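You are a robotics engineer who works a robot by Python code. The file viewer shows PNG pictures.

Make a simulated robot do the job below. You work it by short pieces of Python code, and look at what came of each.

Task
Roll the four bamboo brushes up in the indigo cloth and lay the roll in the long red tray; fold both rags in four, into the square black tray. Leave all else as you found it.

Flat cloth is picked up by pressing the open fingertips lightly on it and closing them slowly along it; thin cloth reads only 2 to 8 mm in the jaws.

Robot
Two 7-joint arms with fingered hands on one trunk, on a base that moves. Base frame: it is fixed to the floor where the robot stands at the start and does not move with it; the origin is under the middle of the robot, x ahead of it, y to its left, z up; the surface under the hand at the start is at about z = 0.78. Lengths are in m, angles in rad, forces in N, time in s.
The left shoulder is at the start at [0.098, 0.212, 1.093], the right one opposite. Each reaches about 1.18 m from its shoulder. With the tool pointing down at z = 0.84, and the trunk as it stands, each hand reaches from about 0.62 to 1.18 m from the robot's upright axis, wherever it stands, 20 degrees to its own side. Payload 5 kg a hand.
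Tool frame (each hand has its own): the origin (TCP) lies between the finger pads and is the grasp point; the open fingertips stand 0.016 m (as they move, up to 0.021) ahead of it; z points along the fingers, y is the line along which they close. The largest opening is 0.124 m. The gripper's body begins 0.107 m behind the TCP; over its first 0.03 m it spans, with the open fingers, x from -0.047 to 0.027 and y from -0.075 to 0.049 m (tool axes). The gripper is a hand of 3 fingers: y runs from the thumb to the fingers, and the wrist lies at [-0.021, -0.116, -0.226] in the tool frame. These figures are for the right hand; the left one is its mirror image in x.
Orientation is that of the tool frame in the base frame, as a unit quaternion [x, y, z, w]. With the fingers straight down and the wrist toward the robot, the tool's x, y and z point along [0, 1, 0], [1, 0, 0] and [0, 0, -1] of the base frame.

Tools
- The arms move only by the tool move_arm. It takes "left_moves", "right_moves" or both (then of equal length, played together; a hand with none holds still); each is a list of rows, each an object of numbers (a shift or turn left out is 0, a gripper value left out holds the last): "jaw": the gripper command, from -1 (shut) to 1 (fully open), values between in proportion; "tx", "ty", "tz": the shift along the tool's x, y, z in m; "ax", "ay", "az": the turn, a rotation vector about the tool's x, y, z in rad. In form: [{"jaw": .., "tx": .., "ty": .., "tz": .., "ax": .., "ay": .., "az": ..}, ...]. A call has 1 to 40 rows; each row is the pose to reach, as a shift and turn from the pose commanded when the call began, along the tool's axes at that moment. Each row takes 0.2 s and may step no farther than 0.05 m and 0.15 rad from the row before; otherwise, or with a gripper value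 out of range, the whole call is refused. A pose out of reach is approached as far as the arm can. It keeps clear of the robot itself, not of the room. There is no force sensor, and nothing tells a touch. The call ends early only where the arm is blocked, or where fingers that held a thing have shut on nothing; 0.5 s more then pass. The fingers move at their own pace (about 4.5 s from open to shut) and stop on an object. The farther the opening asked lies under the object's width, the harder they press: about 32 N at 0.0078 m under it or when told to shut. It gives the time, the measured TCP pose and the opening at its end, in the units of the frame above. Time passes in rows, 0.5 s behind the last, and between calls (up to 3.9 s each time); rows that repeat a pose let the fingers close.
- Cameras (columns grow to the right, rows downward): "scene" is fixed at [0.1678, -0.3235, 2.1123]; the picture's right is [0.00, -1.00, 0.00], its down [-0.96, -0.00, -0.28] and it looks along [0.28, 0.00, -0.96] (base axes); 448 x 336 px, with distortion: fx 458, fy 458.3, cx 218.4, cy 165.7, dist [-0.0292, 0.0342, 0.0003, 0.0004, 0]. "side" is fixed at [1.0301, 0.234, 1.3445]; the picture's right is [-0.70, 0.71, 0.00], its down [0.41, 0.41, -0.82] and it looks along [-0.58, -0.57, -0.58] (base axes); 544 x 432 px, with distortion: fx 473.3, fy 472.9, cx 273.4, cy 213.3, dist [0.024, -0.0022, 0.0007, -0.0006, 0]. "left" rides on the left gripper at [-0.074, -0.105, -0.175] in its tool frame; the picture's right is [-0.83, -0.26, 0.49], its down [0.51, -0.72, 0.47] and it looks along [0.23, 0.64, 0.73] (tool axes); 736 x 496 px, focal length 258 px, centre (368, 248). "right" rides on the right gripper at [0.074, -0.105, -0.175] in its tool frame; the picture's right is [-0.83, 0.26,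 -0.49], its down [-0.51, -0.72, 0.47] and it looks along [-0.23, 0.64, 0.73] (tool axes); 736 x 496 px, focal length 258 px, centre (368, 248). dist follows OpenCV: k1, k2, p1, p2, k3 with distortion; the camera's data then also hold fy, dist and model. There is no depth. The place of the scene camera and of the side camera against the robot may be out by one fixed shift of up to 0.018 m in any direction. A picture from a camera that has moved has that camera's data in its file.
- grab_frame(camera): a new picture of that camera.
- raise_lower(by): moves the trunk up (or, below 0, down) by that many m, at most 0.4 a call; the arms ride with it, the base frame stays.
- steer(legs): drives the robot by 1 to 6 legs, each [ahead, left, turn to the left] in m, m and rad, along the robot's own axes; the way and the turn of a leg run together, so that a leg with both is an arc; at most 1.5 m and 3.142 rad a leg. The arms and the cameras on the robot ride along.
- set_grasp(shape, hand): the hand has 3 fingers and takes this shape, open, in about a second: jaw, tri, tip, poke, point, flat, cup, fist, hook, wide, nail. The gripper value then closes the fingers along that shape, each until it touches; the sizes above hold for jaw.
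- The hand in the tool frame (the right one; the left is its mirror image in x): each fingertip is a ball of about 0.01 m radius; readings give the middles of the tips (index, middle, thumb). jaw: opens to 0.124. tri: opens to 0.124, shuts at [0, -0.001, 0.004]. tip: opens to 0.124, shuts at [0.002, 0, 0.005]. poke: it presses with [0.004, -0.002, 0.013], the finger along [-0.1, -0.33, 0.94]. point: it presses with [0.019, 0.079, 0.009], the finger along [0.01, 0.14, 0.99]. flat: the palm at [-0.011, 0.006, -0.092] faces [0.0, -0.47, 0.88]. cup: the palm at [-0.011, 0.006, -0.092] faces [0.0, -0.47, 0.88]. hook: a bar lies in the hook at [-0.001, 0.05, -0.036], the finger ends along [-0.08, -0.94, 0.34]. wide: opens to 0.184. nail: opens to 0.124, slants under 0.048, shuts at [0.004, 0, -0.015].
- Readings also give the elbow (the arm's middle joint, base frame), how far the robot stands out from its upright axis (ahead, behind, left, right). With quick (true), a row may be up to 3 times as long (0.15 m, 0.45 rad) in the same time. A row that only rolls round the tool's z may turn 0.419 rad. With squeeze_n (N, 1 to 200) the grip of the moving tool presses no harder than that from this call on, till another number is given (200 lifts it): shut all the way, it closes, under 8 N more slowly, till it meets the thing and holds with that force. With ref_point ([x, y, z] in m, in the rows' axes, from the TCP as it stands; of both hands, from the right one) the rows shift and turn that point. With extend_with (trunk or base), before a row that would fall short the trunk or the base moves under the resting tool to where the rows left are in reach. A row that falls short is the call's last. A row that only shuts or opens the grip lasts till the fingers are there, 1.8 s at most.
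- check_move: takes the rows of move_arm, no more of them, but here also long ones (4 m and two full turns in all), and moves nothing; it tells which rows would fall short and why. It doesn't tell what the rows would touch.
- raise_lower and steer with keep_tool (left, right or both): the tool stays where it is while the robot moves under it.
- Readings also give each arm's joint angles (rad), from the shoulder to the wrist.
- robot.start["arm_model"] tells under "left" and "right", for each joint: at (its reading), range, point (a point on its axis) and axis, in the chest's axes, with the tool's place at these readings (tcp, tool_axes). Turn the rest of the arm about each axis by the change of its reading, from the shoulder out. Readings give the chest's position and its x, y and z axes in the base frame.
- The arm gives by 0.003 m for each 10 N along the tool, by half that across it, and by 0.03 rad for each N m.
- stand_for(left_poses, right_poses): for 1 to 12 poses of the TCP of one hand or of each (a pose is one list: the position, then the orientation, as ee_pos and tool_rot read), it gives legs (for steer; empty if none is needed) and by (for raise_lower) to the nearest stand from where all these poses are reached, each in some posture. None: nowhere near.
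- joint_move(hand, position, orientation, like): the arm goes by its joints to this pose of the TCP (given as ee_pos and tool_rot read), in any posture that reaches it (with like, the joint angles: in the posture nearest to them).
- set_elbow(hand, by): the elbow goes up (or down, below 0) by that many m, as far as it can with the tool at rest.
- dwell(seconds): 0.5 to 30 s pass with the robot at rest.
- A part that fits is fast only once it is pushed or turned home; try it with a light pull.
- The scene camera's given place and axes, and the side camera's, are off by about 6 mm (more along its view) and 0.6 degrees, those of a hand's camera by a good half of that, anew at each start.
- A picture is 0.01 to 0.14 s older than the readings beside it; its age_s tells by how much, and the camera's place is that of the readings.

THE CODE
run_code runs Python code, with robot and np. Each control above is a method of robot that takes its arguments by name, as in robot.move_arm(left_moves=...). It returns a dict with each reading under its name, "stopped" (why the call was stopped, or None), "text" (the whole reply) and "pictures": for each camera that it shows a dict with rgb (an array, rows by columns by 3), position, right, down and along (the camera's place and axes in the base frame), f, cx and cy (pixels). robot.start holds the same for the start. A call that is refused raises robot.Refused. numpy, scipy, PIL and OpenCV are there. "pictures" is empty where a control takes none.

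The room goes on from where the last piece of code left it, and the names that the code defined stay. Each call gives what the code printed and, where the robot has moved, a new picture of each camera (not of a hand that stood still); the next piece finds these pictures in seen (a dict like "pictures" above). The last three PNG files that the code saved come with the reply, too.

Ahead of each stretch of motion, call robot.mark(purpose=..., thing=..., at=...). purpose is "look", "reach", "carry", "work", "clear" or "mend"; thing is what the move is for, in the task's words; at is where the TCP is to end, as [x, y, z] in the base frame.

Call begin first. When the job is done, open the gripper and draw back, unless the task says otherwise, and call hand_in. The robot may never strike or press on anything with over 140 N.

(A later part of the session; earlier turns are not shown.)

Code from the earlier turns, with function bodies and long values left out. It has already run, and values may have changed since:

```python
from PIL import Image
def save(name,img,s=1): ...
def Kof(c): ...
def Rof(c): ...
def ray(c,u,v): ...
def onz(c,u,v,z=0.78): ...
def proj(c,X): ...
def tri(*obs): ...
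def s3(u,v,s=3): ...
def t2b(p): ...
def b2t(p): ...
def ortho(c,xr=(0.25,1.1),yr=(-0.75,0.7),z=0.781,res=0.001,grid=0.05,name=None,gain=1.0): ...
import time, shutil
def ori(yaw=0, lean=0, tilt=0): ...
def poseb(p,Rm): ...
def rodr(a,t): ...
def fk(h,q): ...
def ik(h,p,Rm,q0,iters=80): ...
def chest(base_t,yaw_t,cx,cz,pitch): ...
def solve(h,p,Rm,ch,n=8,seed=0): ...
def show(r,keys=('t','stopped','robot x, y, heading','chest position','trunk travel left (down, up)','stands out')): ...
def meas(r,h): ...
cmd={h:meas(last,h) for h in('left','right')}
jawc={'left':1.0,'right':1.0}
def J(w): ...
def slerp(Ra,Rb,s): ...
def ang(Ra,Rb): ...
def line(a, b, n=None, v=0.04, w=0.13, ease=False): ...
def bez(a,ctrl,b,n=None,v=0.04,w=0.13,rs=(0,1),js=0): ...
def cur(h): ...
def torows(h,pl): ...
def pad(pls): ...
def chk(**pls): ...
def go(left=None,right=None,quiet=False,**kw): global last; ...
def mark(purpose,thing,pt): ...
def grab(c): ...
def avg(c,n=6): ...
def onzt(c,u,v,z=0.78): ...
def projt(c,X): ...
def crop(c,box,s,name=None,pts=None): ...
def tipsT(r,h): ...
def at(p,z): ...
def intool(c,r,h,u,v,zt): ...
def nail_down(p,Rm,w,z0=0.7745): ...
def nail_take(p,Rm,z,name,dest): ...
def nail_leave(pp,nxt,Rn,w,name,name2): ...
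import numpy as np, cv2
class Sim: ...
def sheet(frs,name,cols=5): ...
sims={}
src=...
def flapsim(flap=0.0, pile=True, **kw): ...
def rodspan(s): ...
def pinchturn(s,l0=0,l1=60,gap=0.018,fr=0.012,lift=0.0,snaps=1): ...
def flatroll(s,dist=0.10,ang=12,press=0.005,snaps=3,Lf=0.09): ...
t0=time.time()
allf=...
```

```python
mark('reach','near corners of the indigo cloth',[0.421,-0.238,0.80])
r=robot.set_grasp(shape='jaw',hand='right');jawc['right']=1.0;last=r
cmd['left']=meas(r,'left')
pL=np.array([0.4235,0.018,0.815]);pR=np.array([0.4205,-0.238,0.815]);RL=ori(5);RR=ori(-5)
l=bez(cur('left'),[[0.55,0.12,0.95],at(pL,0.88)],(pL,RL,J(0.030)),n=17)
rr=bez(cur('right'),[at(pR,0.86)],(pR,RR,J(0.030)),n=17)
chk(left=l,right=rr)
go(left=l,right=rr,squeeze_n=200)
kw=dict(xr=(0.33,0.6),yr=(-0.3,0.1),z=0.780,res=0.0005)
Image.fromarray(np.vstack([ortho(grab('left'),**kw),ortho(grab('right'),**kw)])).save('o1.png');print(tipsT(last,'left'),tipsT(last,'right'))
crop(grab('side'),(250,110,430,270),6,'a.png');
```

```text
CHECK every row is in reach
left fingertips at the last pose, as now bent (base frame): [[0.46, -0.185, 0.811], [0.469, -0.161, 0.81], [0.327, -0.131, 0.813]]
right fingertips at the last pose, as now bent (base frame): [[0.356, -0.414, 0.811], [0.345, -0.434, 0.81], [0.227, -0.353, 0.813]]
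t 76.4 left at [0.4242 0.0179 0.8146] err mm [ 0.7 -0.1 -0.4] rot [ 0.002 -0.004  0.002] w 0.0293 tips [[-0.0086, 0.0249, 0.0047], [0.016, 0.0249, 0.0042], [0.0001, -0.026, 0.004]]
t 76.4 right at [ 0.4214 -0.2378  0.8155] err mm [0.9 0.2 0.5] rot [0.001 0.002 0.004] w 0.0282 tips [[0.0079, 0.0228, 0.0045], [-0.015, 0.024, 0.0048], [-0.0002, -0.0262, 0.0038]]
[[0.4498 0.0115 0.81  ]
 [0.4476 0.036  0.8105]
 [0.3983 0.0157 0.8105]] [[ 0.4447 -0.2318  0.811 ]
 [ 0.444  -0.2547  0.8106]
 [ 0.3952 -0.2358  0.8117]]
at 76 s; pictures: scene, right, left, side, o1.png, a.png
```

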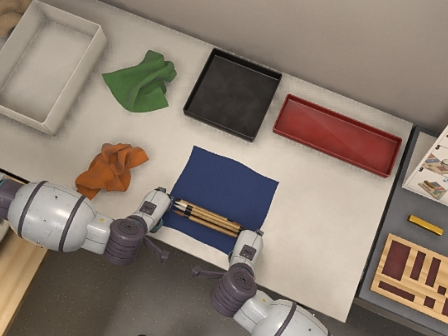

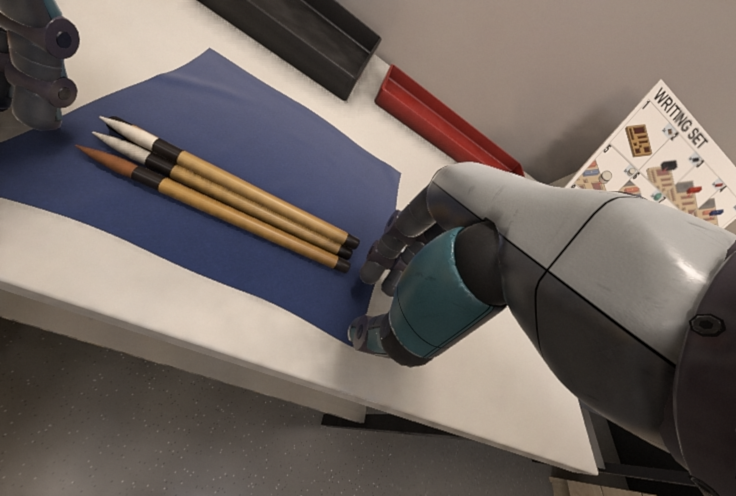

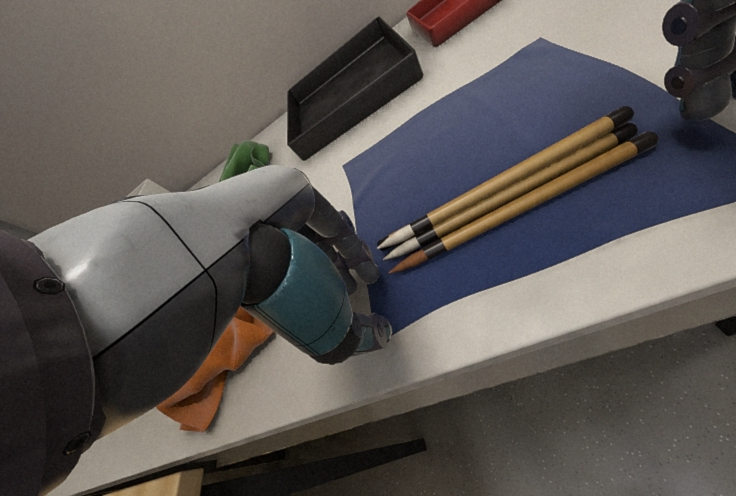

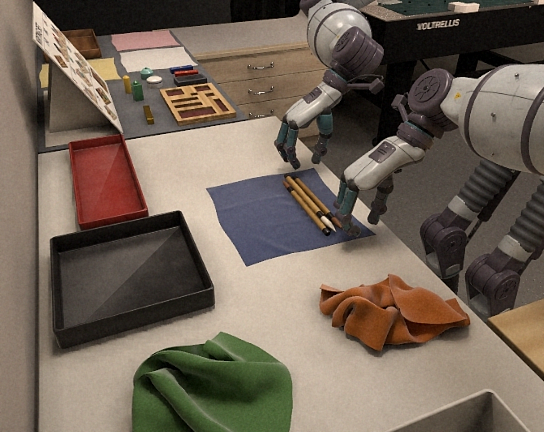

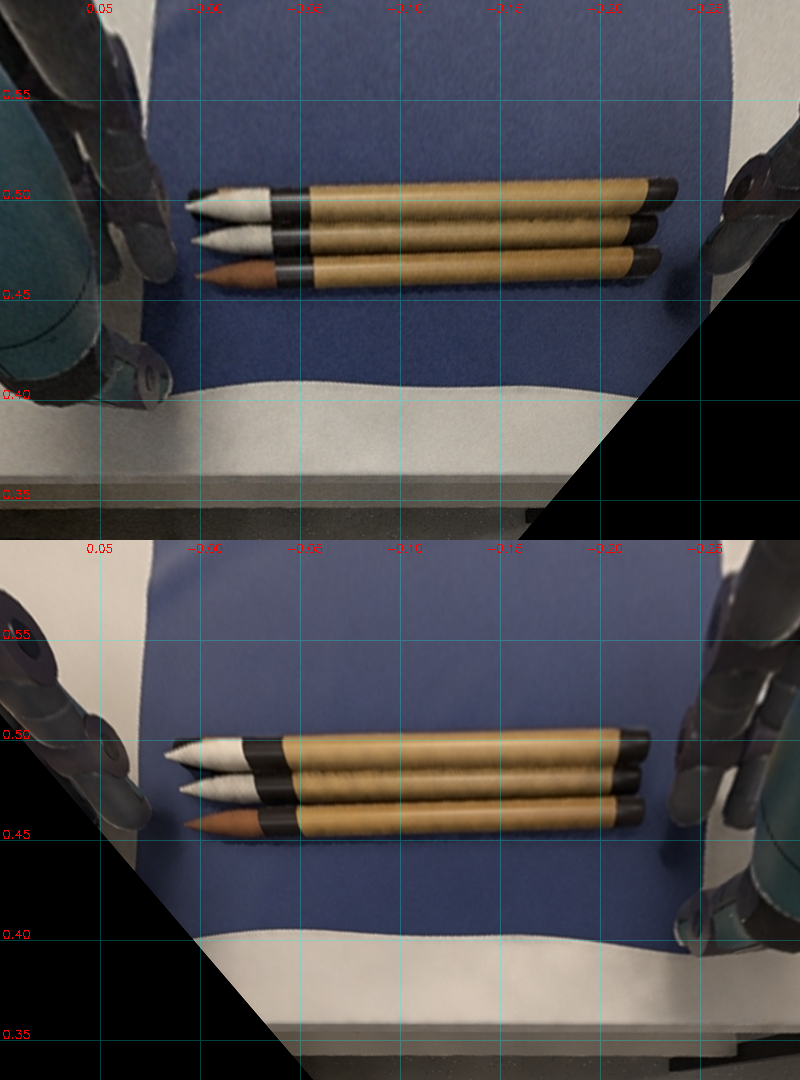

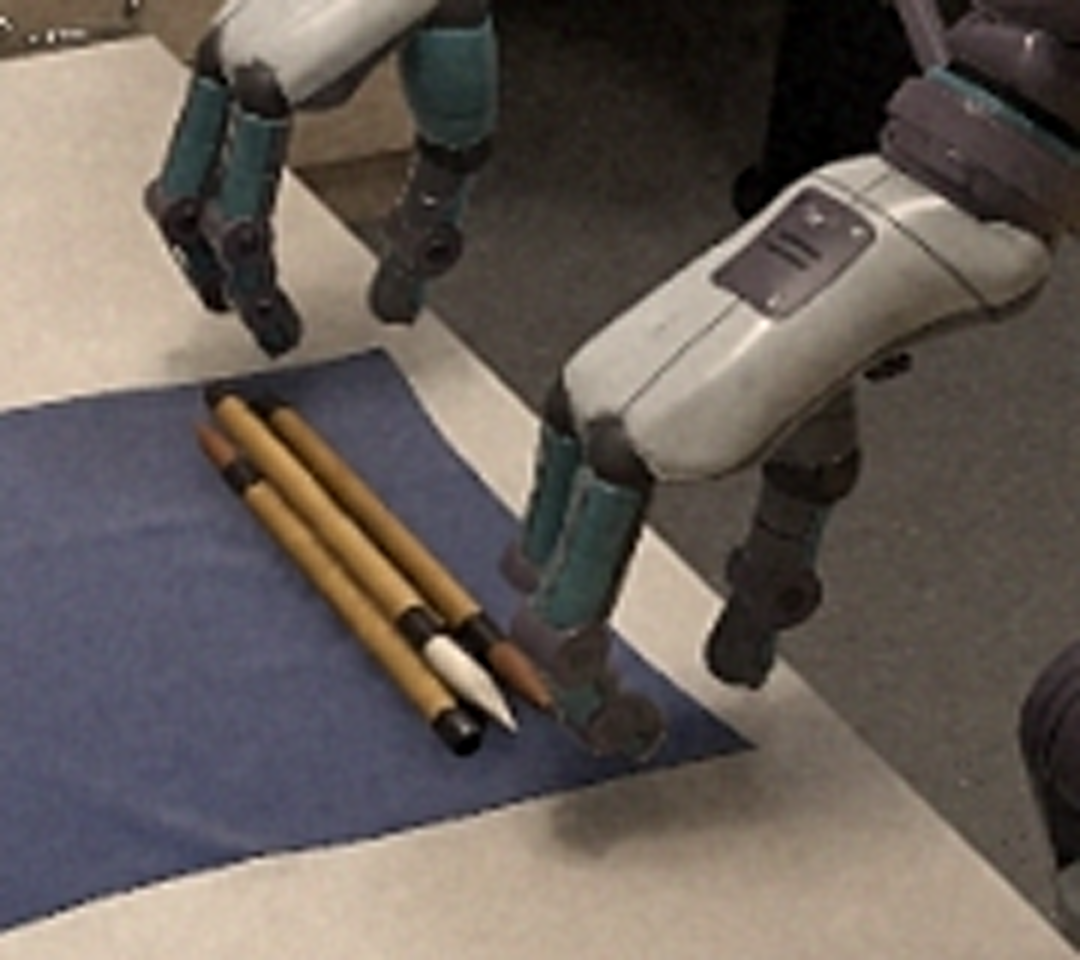

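```python
def touch(tg,z0,zmin,thr=0.0007,step=0.0015,n=4):
    # tg: {hand:(p,R,jaw)}; lowers each hand until it shows give
    z={h:(z0[h] if isinstance(z0,dict) else z0) for h in tg}
    r=go(**{h:line(cur(h),(at(v[0],z[h]),v[1],v[2]),n=n,ease=True) for h,v in tg.items()})
    while True:
        todo=[h for h in tg if meas(r,h)[0][2]-z[h]<thr and z[h]>zmin]
        if not todo: break
        for h in todo: z[h]-=step
        r=go(**{h:[(at(tg[h][0],z[h]),tg[h][1],tg[h][2])] for h in todo})
    return z
pL=np.array([0.4295,0.0205,0]);pR=np.array([0.4225,-0.238,0])
zz=touch(dict(left=(pL,RL,J(0.030)),right=(pR,RR,J(0.030))),dict(left=0.798,right=0.795),0.788);print(zz)
def both(name,s=2.2):
    a=crop(grab('left'),(270,170,570,420),s);b=crop(grab('right'),(170,170,470,420),s);Image.fromarray(np.hstack([a,b])).save(name)
both('a.png')
```

```text
t 77.6 left at [0.4298 0.02   0.799 ] err mm [ 0.3 -0.5  1. ] rot [ 0.001 -0.003  0.002] w 0.0293 tips [[-0.008, 0.0238, 0.0056], [0.016, 0.0249, 0.0042], [0.0001, -0.026, 0.004]]
t 77.6 right at [ 0.4225 -0.2383  0.7961] err mm [-0.  -0.3  1.1] rot [0.002 0.003 0.004] w 0.0281 tips [[0.0079, 0.0228, 0.0045], [-0.015, 0.024, 0.0048], [-0.0003, -0.0257, 0.004]]
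{'left': 0.798, 'right': 0.795}
at 78 s; pictures: scene, right, left, side, a.png
```

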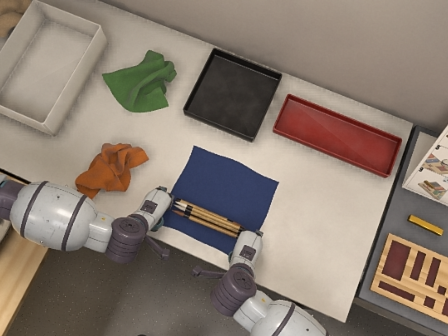

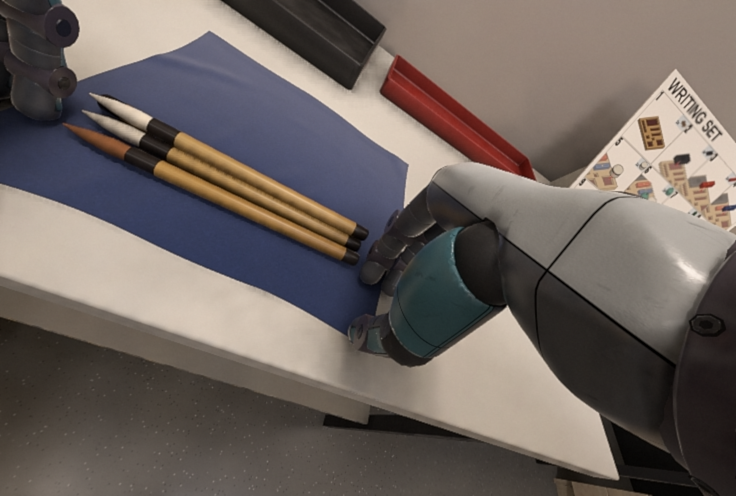

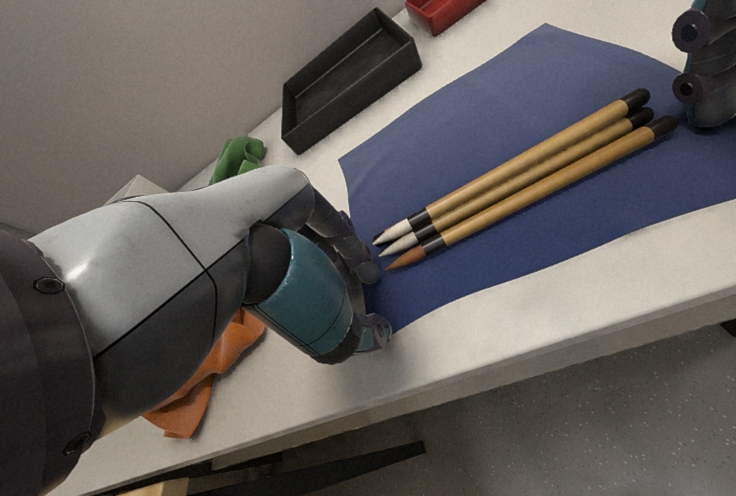

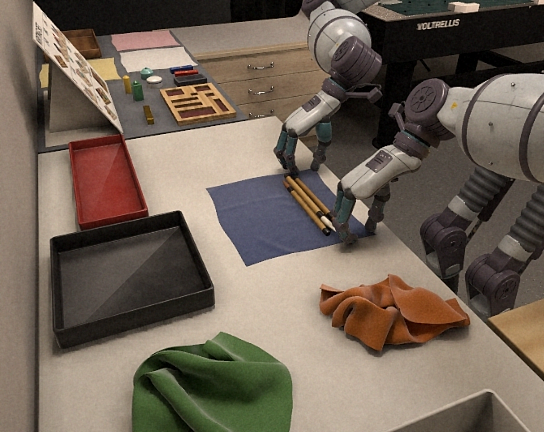

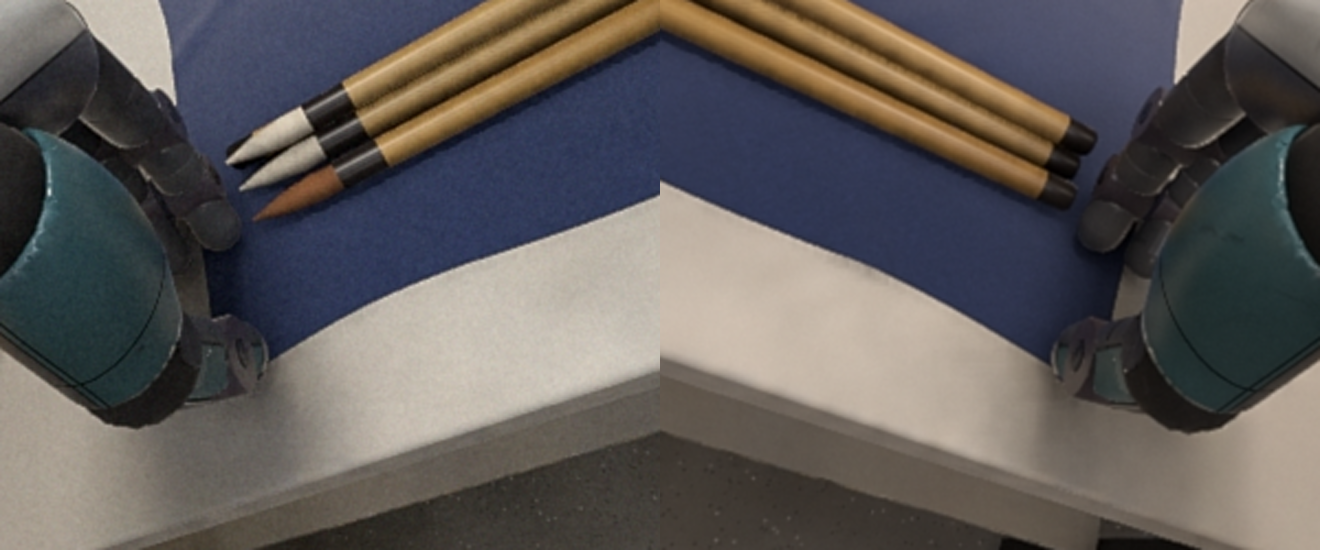

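```python
def closeon(h,w0,shift,dz=-0.0007,n=7):
    p,Rm,j=cur(h);out=[]
    for i in range(1,n+1):
        s=i/n;out.append((p+np.array(shift)*s+[0,0,dz*min(1,2*s)],Rm,J(w0*(1-s))))
    return out+[out[-1]]*2
go(left=closeon('left',0.030,[0.009,0,0]),right=closeon('right',0.030,[0.009,0,0]))
both('a.png');crop(grab('side'),(250,110,430,270),6,'b.png');
```

```text
t 79.9 left at [0.4382 0.0194 0.7987] err mm [-0.3 -1.1  1.4] rot [-0.    -0.004  0.002] w 0.0038 tips [[-0.0039, 0.0133, 0.0047], [0.0146, 0.0072, 0.0008], [0.0027, -0.0015, -0.0001]]
t 79.9 right at [ 0.432  -0.2386  0.7963] err mm [ 0.5 -0.6  2. ] rot [0.001 0.002 0.004] w 0.0 tips [[0.0096, 0.0066, 0.006], [-0.0154, 0.0034, 0.0047], [-0.0003, -0.0069, 0.0046]]
at 81 s; pictures: scene, right, left, side, a.png, b.png
```

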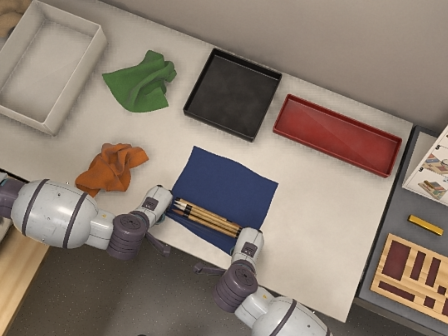

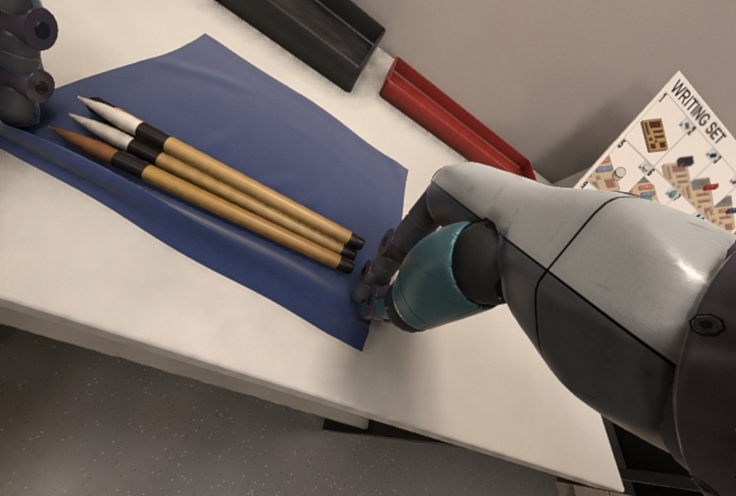

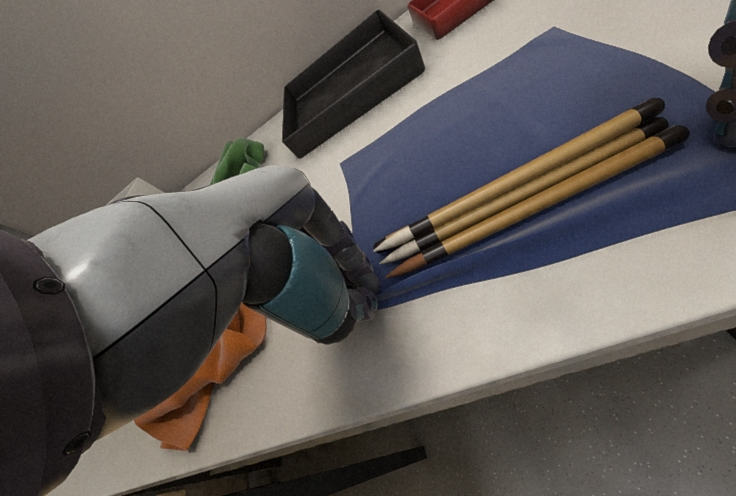

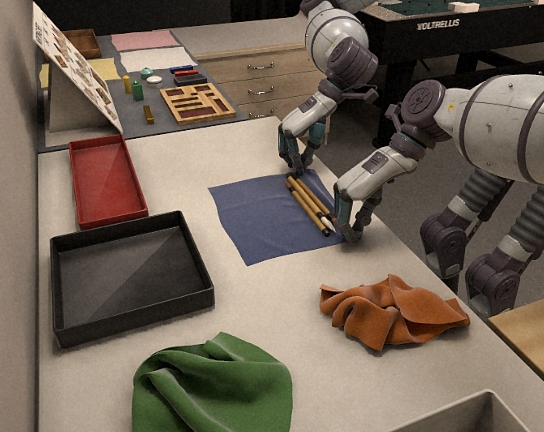

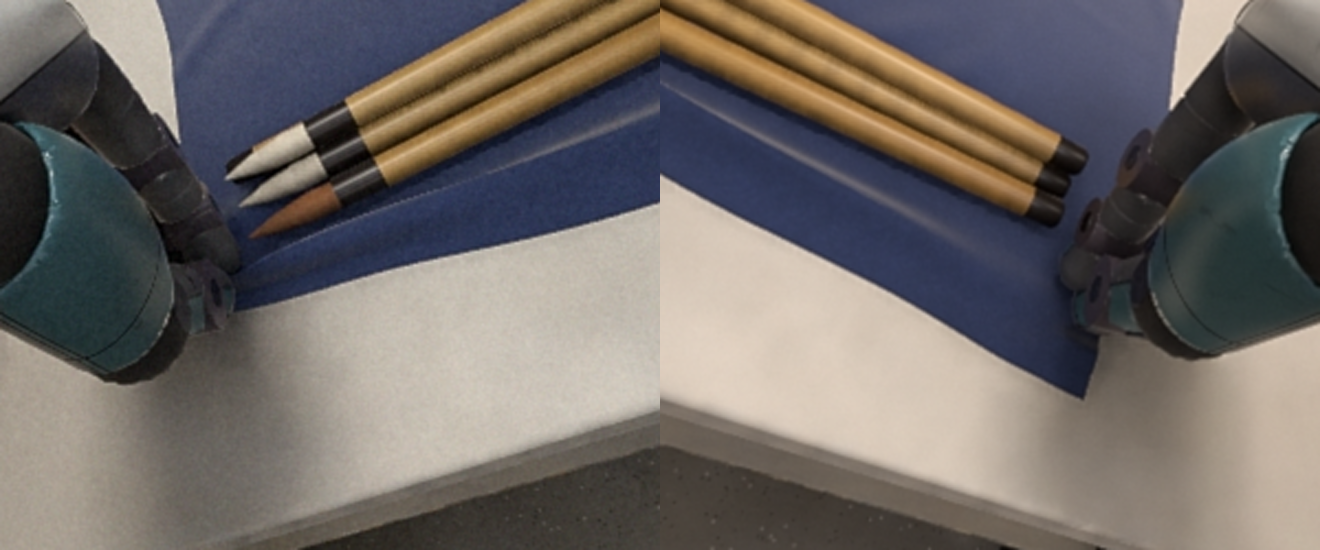

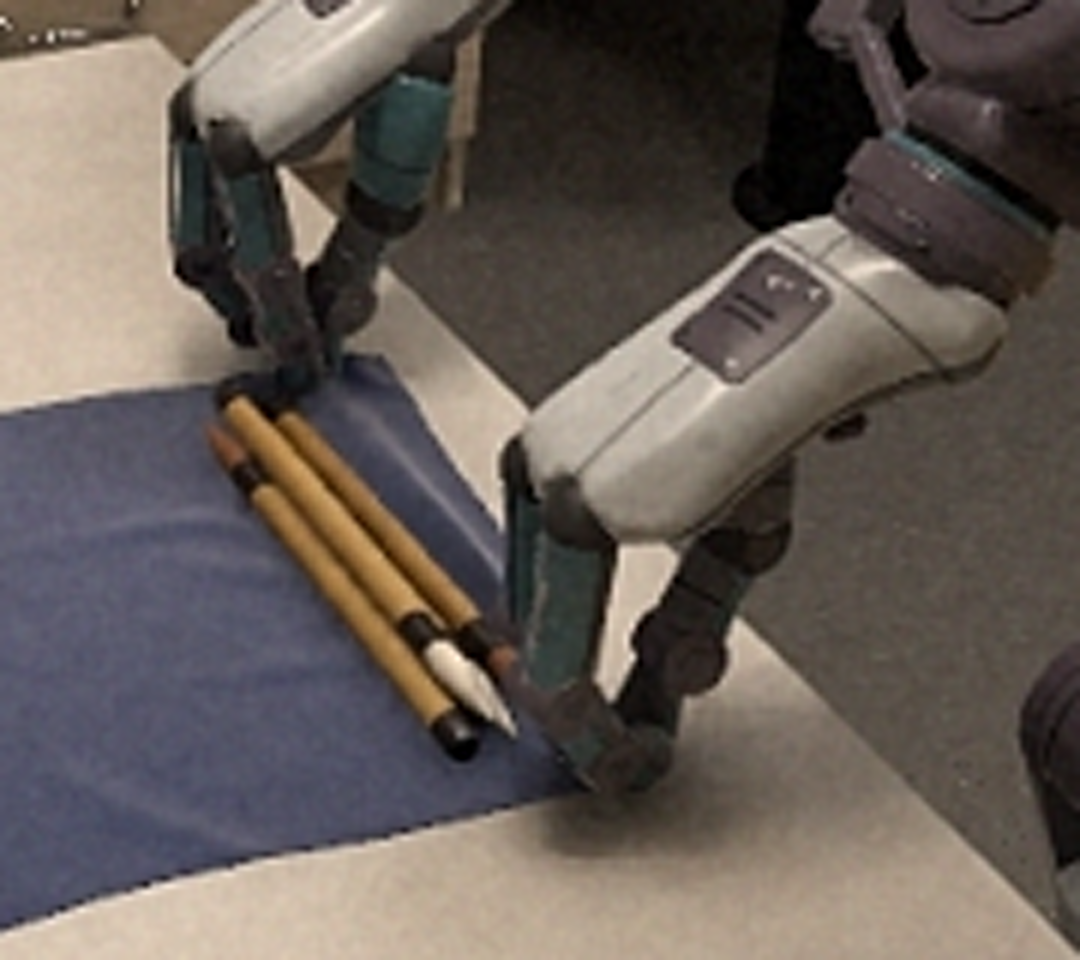

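```python
R=avg('right',3);ortho(R,xr=(0.35,0.52),yr=(-0.3,-0.05),z=0.7805,res=0.00025,grid=0.025,name='o1.png');print(tipsT(last,'right'))
crop(R,(300,230,450,370),7,'a.png',tipsT(last,'right'));crop(avg('left',3),(300,220,450,350),7,'b.png',tipsT(last,'left'));
```

```text
[[ 0.4393 -0.2296  0.7903]
 [ 0.4341 -0.2542  0.7916]
 [ 0.4251 -0.2383  0.7917]]
at 83 s; pictures: o1.png, a.png, b.png
```

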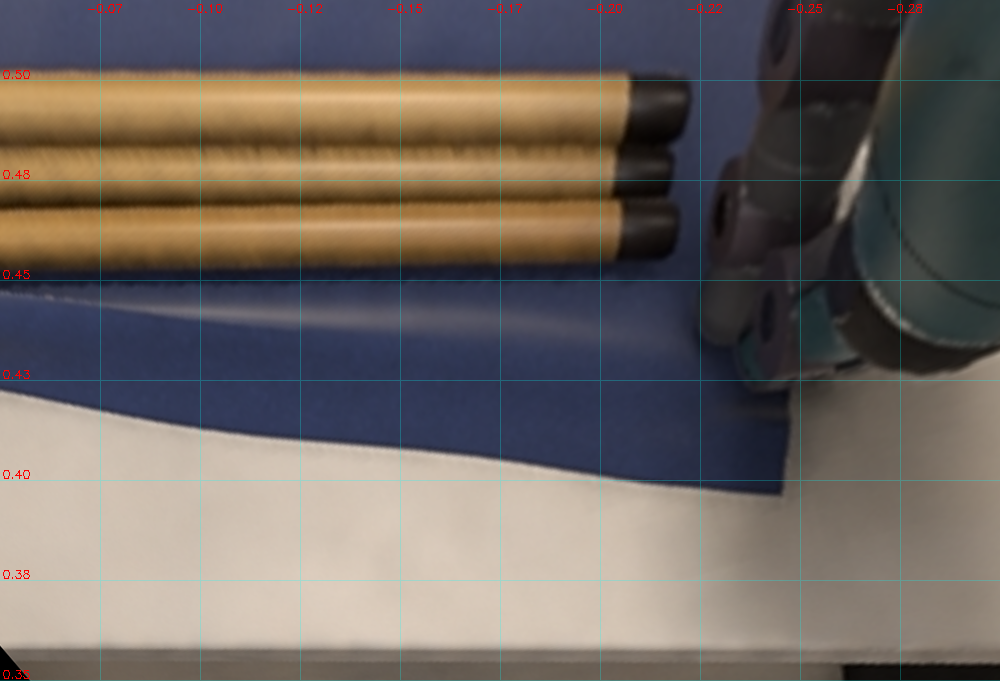

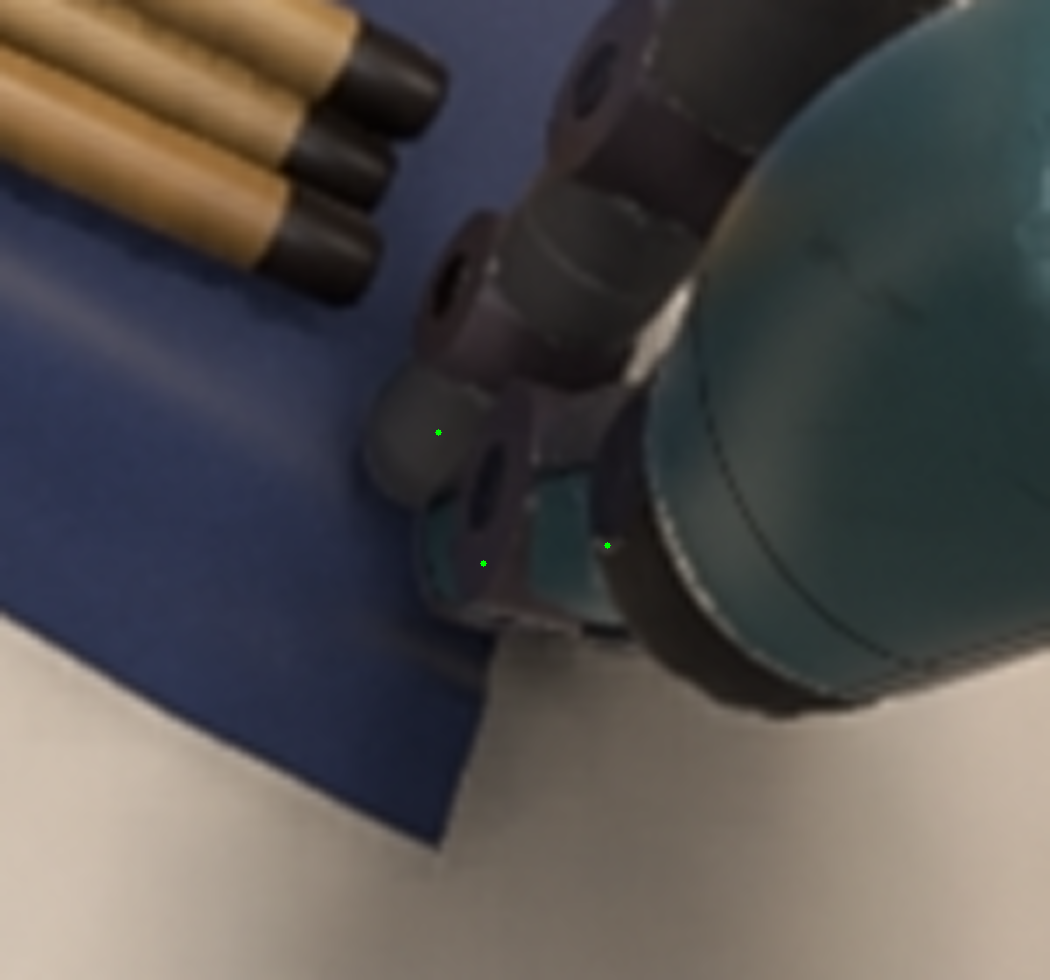

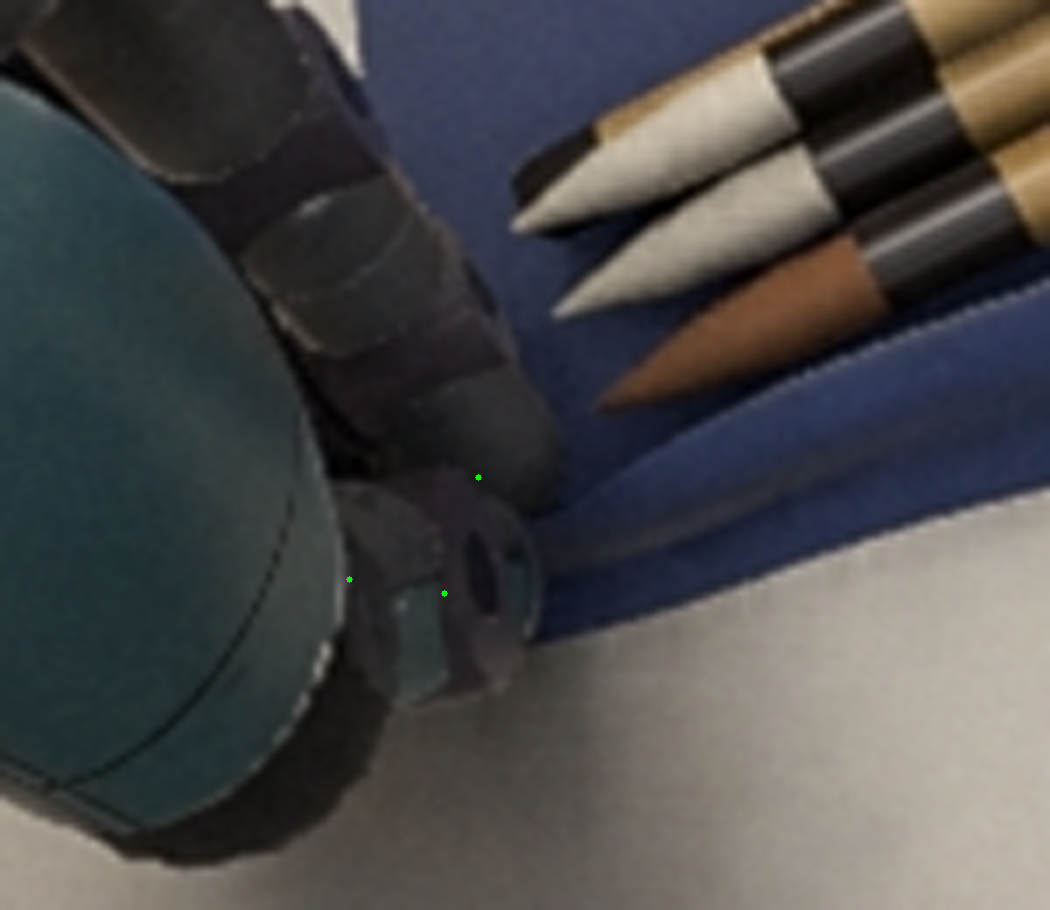

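```python
pR=np.array([0.4275,-0.2368,0]);RR2=ori(-5,-2.5)
mark('mend','near right corner of the indigo cloth',at(pR,0.795))
a=cur('right')
go(right=[(at(a[0],0.802),RR,J(0.0))]+line((at(a[0],0.802),RR,0),(at(pR,0.804),RR2,J(0.031)),n=6))
zz=touch(dict(right=(pR,RR2,J(0.031))),0.7945,0.790,thr=0.0015,n=2)
crop(grab('right'),(300,230,450,370),5,'a.png',tipsT(last,'right'));print(tipsT(last,'right'))
mark('reach','near right corner of the indigo cloth',at(pR,0.795))
go(right=closeon('right',0.031,[0.006,0,0],dz=-0.001,n=9))
crop(grab('right'),(250,200,450,370),5,'b.png',tipsT(last,'right'));
```

```text
t 84.7 right at [ 0.428  -0.2369  0.8039] err mm [ 0.5 -0.1 -0.1] rot [0.003 0.005 0.005] w 0.0303 tips [[0.0081, 0.0243, 0.0057], [-0.0162, 0.025, 0.005], [0.0002, -0.0256, 0.0028]]
t 85.6 right at [ 0.4276 -0.2367  0.7966] err mm [0.1 0.1 2.1] rot [0.004 0.006 0.005] w 0.0306 tips [[0.0081, 0.0243, 0.0057], [-0.0162, 0.025, 0.005], [0.0002, -0.0256, 0.0028]]
[[ 0.4527 -0.2306  0.7918]
 [ 0.4514 -0.2549  0.7925]
 [ 0.4023 -0.2343  0.7929]]
t 89.0 right at [ 0.4331 -0.2373  0.7944] err mm [-0.4 -0.5  0.9] rot [0.003 0.005 0.005] w 0.0016 tips [[0.007, 0.01, 0.0041], [-0.0153, 0.0074, 0.0025], [-0.002, 0.0023, -0.0015]]
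at 89 s; pictures: scene, side, a.png, b.png
```

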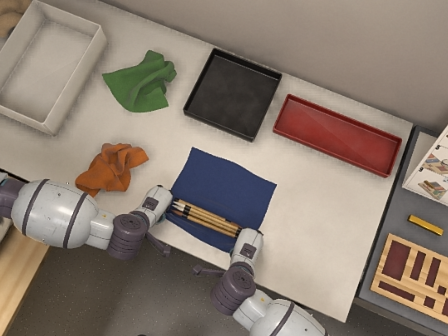

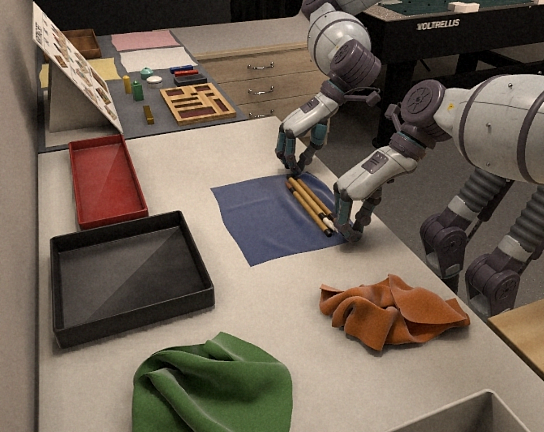

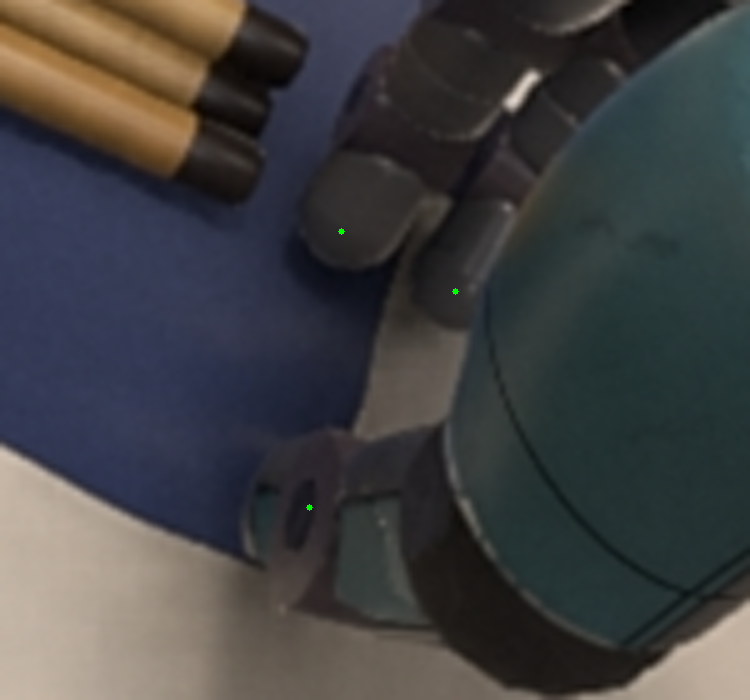

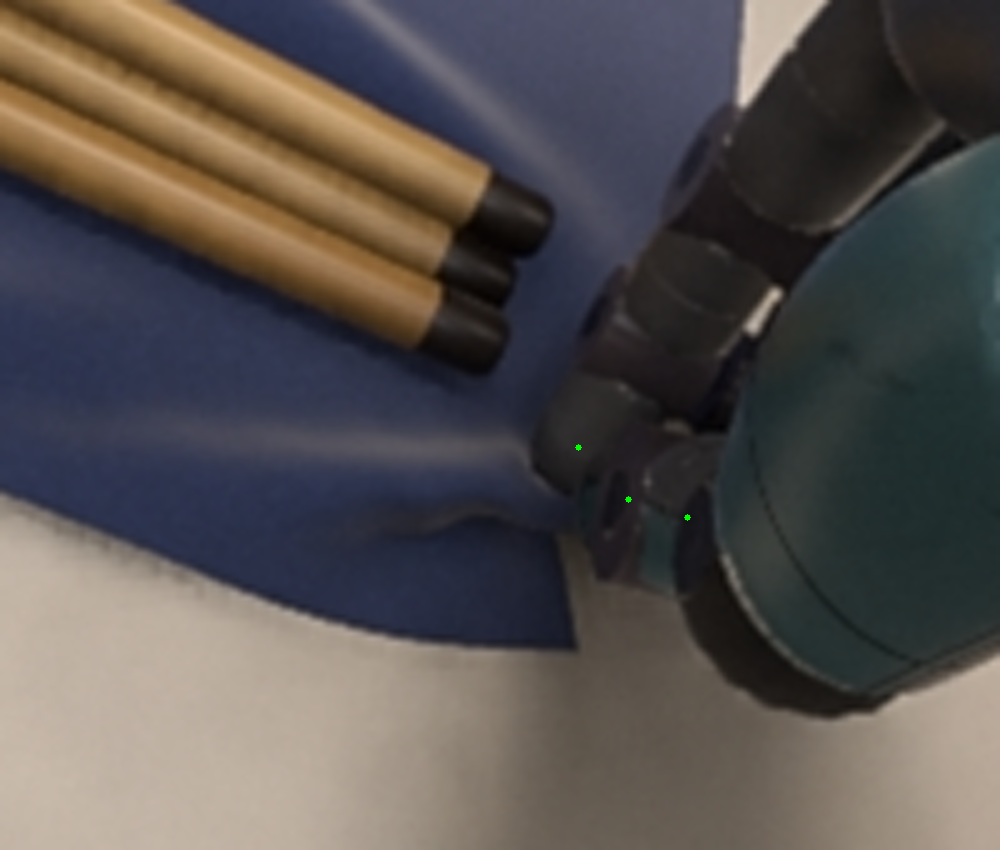

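```python
mark('work','fold the cloth edge over the brushes',[0.485,-0.238,0.812])
aL=cur('left');aR=cur('right')
go(left=line(aL,(aL[0]+[0.003,0,0.016],aL[1],-1),n=3),right=line(aR,(aR[0]+[0.003,0,0.018],aR[1],-1),n=3))
def views(s=2.0):
    a=crop(grab('left'),(300,60,736,380),s*0.8);b=crop(grab('right'),(0,60,436,380),s*0.8);Image.fromarray(np.hstack([a,b])).save('a.png')
    crop(grab('side'),(230,130,410,280),6,'b.png')
views()
```

```text
t 90.4 left at [0.4415 0.021  0.8129] err mm [ 0.   0.5 -0.4] rot [ 0.001 -0.003  0.002] w 0.0012 tips [[-0.0035, 0.0119, 0.0046], [0.0146, 0.0069, 0.0026], [0.0022, -0.0019, -0.0009]]
t 90.4 right at [ 0.4368 -0.2368  0.8114] err mm [ 0.3 -0.  -0.1] rot [0.    0.004 0.004] w 0.001 tips [[0.0054, 0.0099, 0.0046], [-0.0169, 0.0077, 0.0028], [-0.0046, 0.0008, -0.0003]]
at 90 s; pictures: scene, right, left, side, a.png, b.png
```

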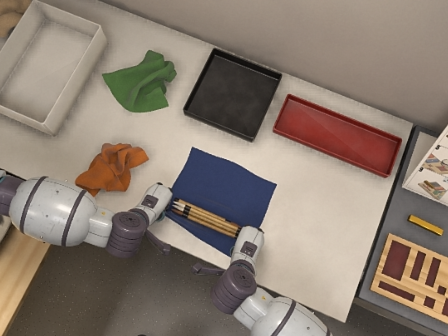

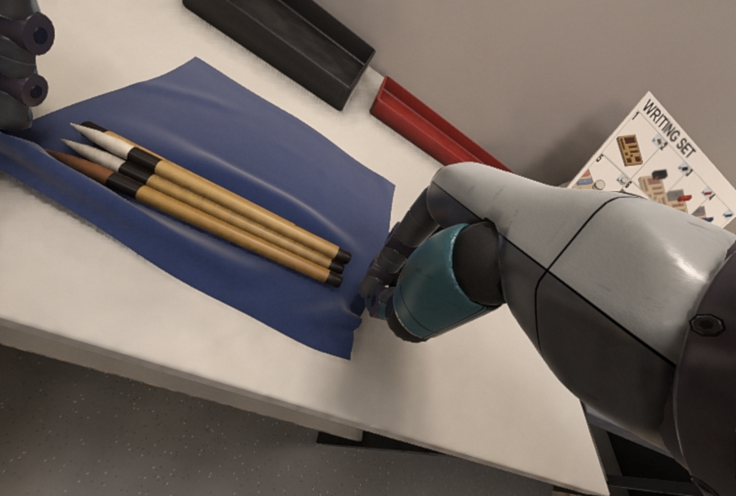

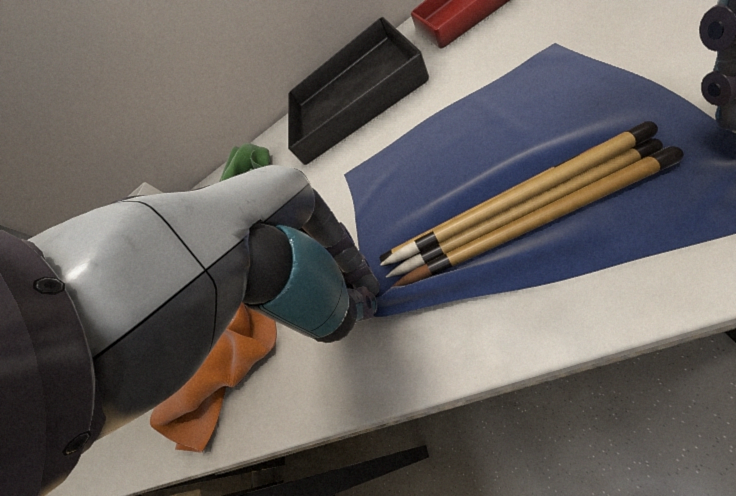

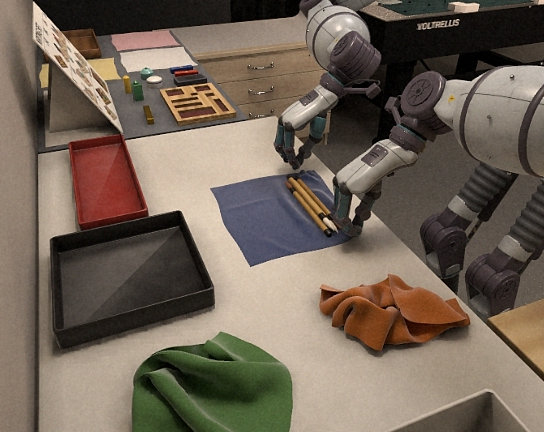

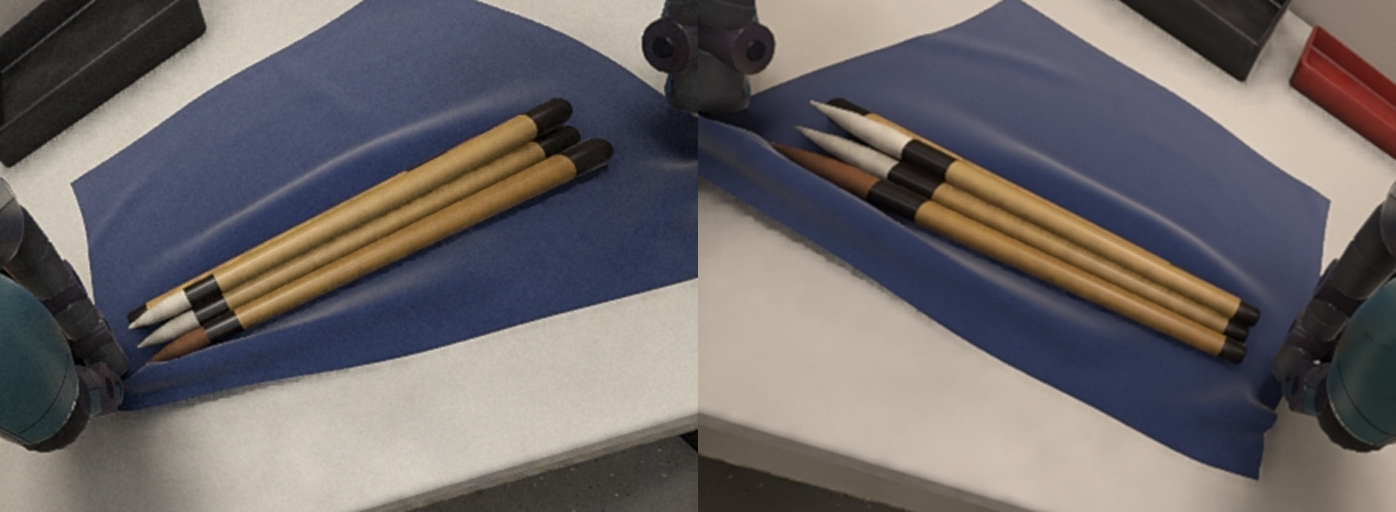

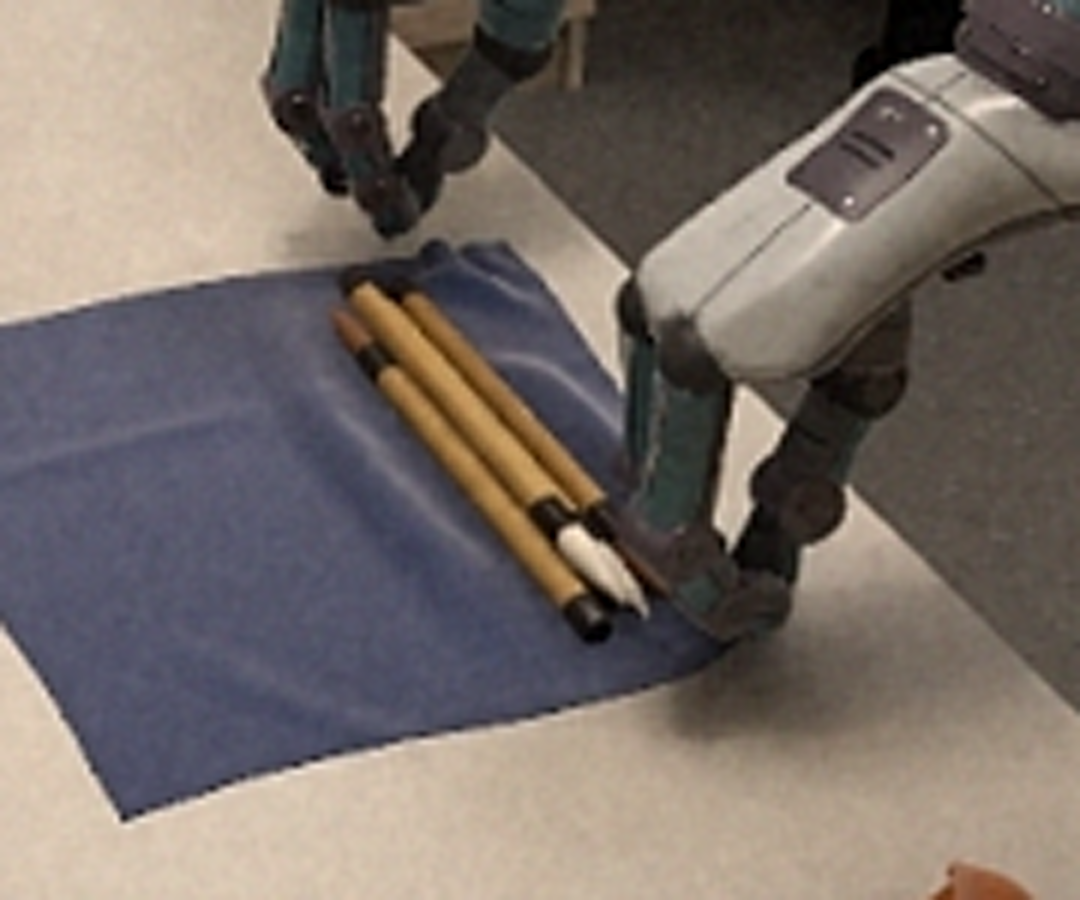

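```python
R=avg('right',3);ortho(R,xr=(0.35,0.52),yr=(-0.3,-0.05),z=0.7815,res=0.00025,grid=0.02,name='o1.png');print(tipsT(last,'right'))
crop(R,(250,220,450,380),5,'a.png',tipsT(last,'right'));
```

```text
[[ 0.4473 -0.2323  0.8072]
 [ 0.4431 -0.2543  0.8089]
 [ 0.4372 -0.2415  0.8117]]
at 90 s; pictures: o1.png, a.png
```

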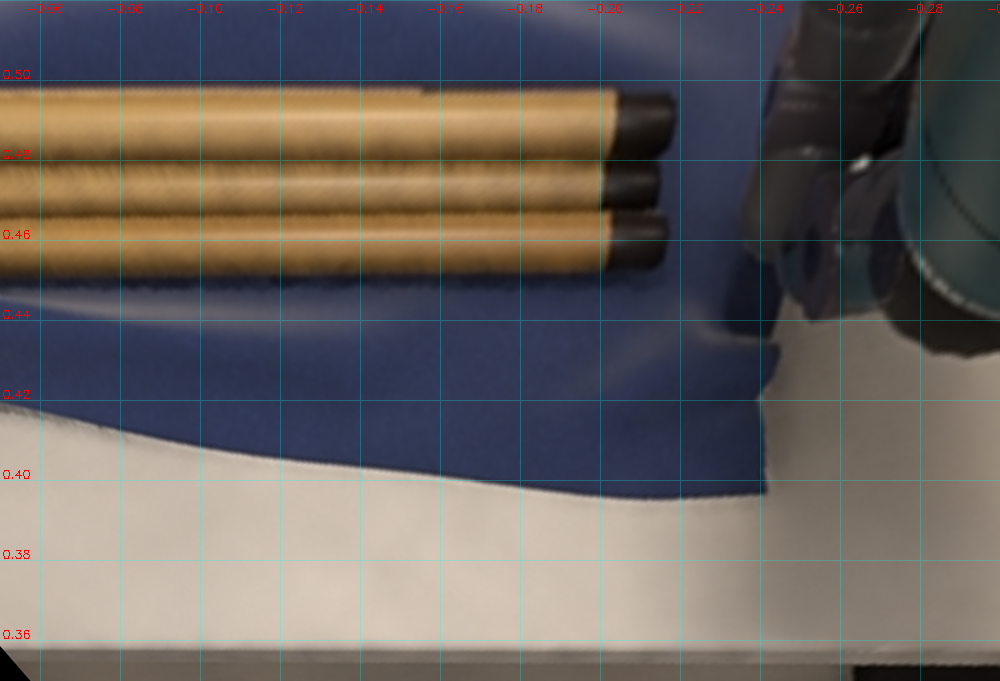

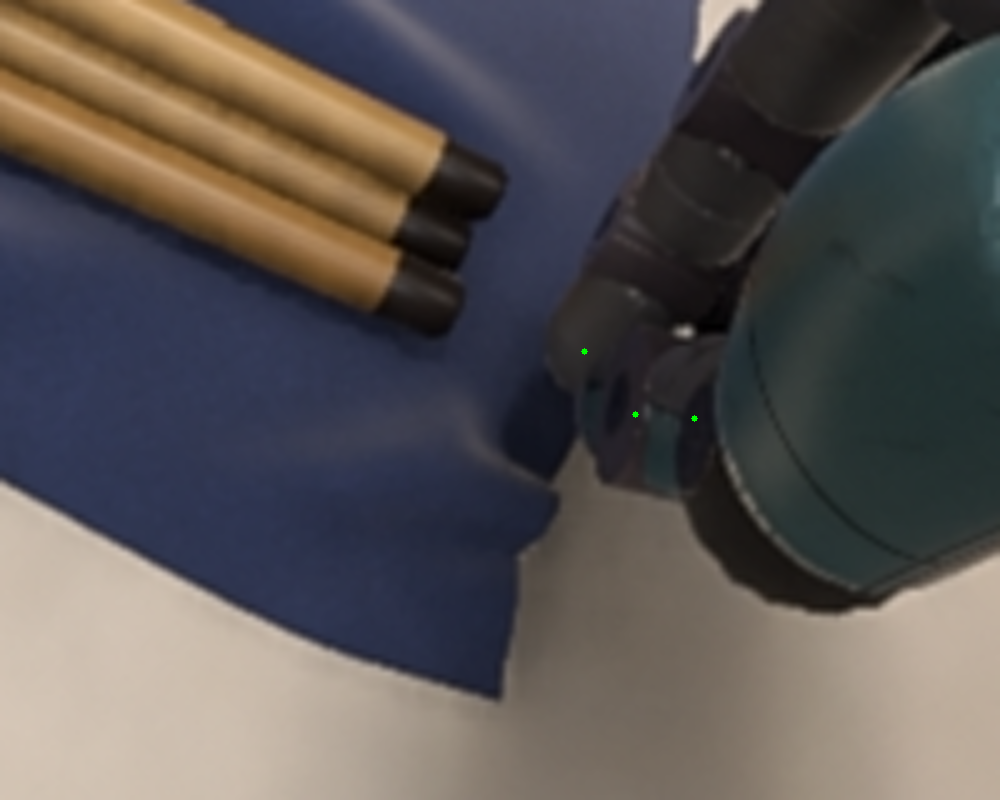

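```python
pR=np.array([0.4200,-0.2115,0]);RR2=ori(0,-1.5)
mark('mend','near edge of the indigo cloth',at(pR,0.795))
go(right=line(cur('right'),(at(pR,0.808),RR2,J(0.022)),n=5))
zz=touch(dict(right=(pR,RR2,J(0.022))),0.7955,0.790,thr=0.001,step=0.001,n=3)
a=crop(grab('right'),(250,220,450,380),3.4,None,tipsT(last,'right'));print(tipsT(last,'right'))
p,Rm,j=cur('right')
go(right=[(p+[0.001*i,0,0],Rm,J(0.022-0.003*i)) for i in range(1,5)])
b=crop(grab('right'),(250,220,450,380),3.4,None,tipsT(last,'right'));Image.fromarray(np.hstack([a,b])).save('a.png');print(tipsT(last,'right'))
```

```text
t 92.0 right at [ 0.4206 -0.2117  0.8077] err mm [ 0.6 -0.2 -0.3] rot [ 0.     0.005 -0.   ] w 0.0246 tips [[0.0094, 0.0218, 0.0042], [-0.0157, 0.0207, 0.0043], [0.0001, -0.0232, 0.0033]]
t 93.1 right at [ 0.4199 -0.2117  0.7959] err mm [-0.1 -0.2  0.4] rot [-0.     0.007 -0.003] w 0.0238 tips [[0.0078, 0.0203, 0.0047], [-0.0167, 0.0203, 0.0052], [-0.0001, -0.0218, 0.0038]]
t 93.9 right at [ 0.4203 -0.2118  0.7952] err mm [ 0.3 -0.3  0.7] rot [ 0.001  0.006 -0.003] w 0.0181 tips [[0.0084, 0.0161, 0.0043], [-0.0143, 0.0167, 0.0047], [0.0008, -0.0159, 0.0019]]
t 94.6 right at [ 0.4205 -0.2115  0.7956] err mm [0.5 0.  2.1] rot [ 0.001  0.006 -0.003] w 0.0163 tips [[0.0086, 0.0169, 0.0055], [-0.0143, 0.0167, 0.0047], [0.0001, -0.0166, 0.0031]]
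[[ 0.4376 -0.2029  0.7904]
 [ 0.4373 -0.2258  0.7912]
 [ 0.404  -0.2113  0.7922]]
t 96.2 right at [ 0.4242 -0.2117  0.7937] err mm [ 0.2 -0.2  0.2] rot [ 0.001  0.006 -0.003] w 0.0081 tips [[0.0082, 0.0088, 0.0035], [-0.0151, 0.0098, 0.0033], [0.0013, -0.0067, 0.0011]]
[[ 0.4331 -0.2035  0.7904]
 [ 0.4341 -0.2268  0.7906]
 [ 0.4176 -0.2104  0.7925]]
at 96 s; pictures: scene, right, side, a.png
```

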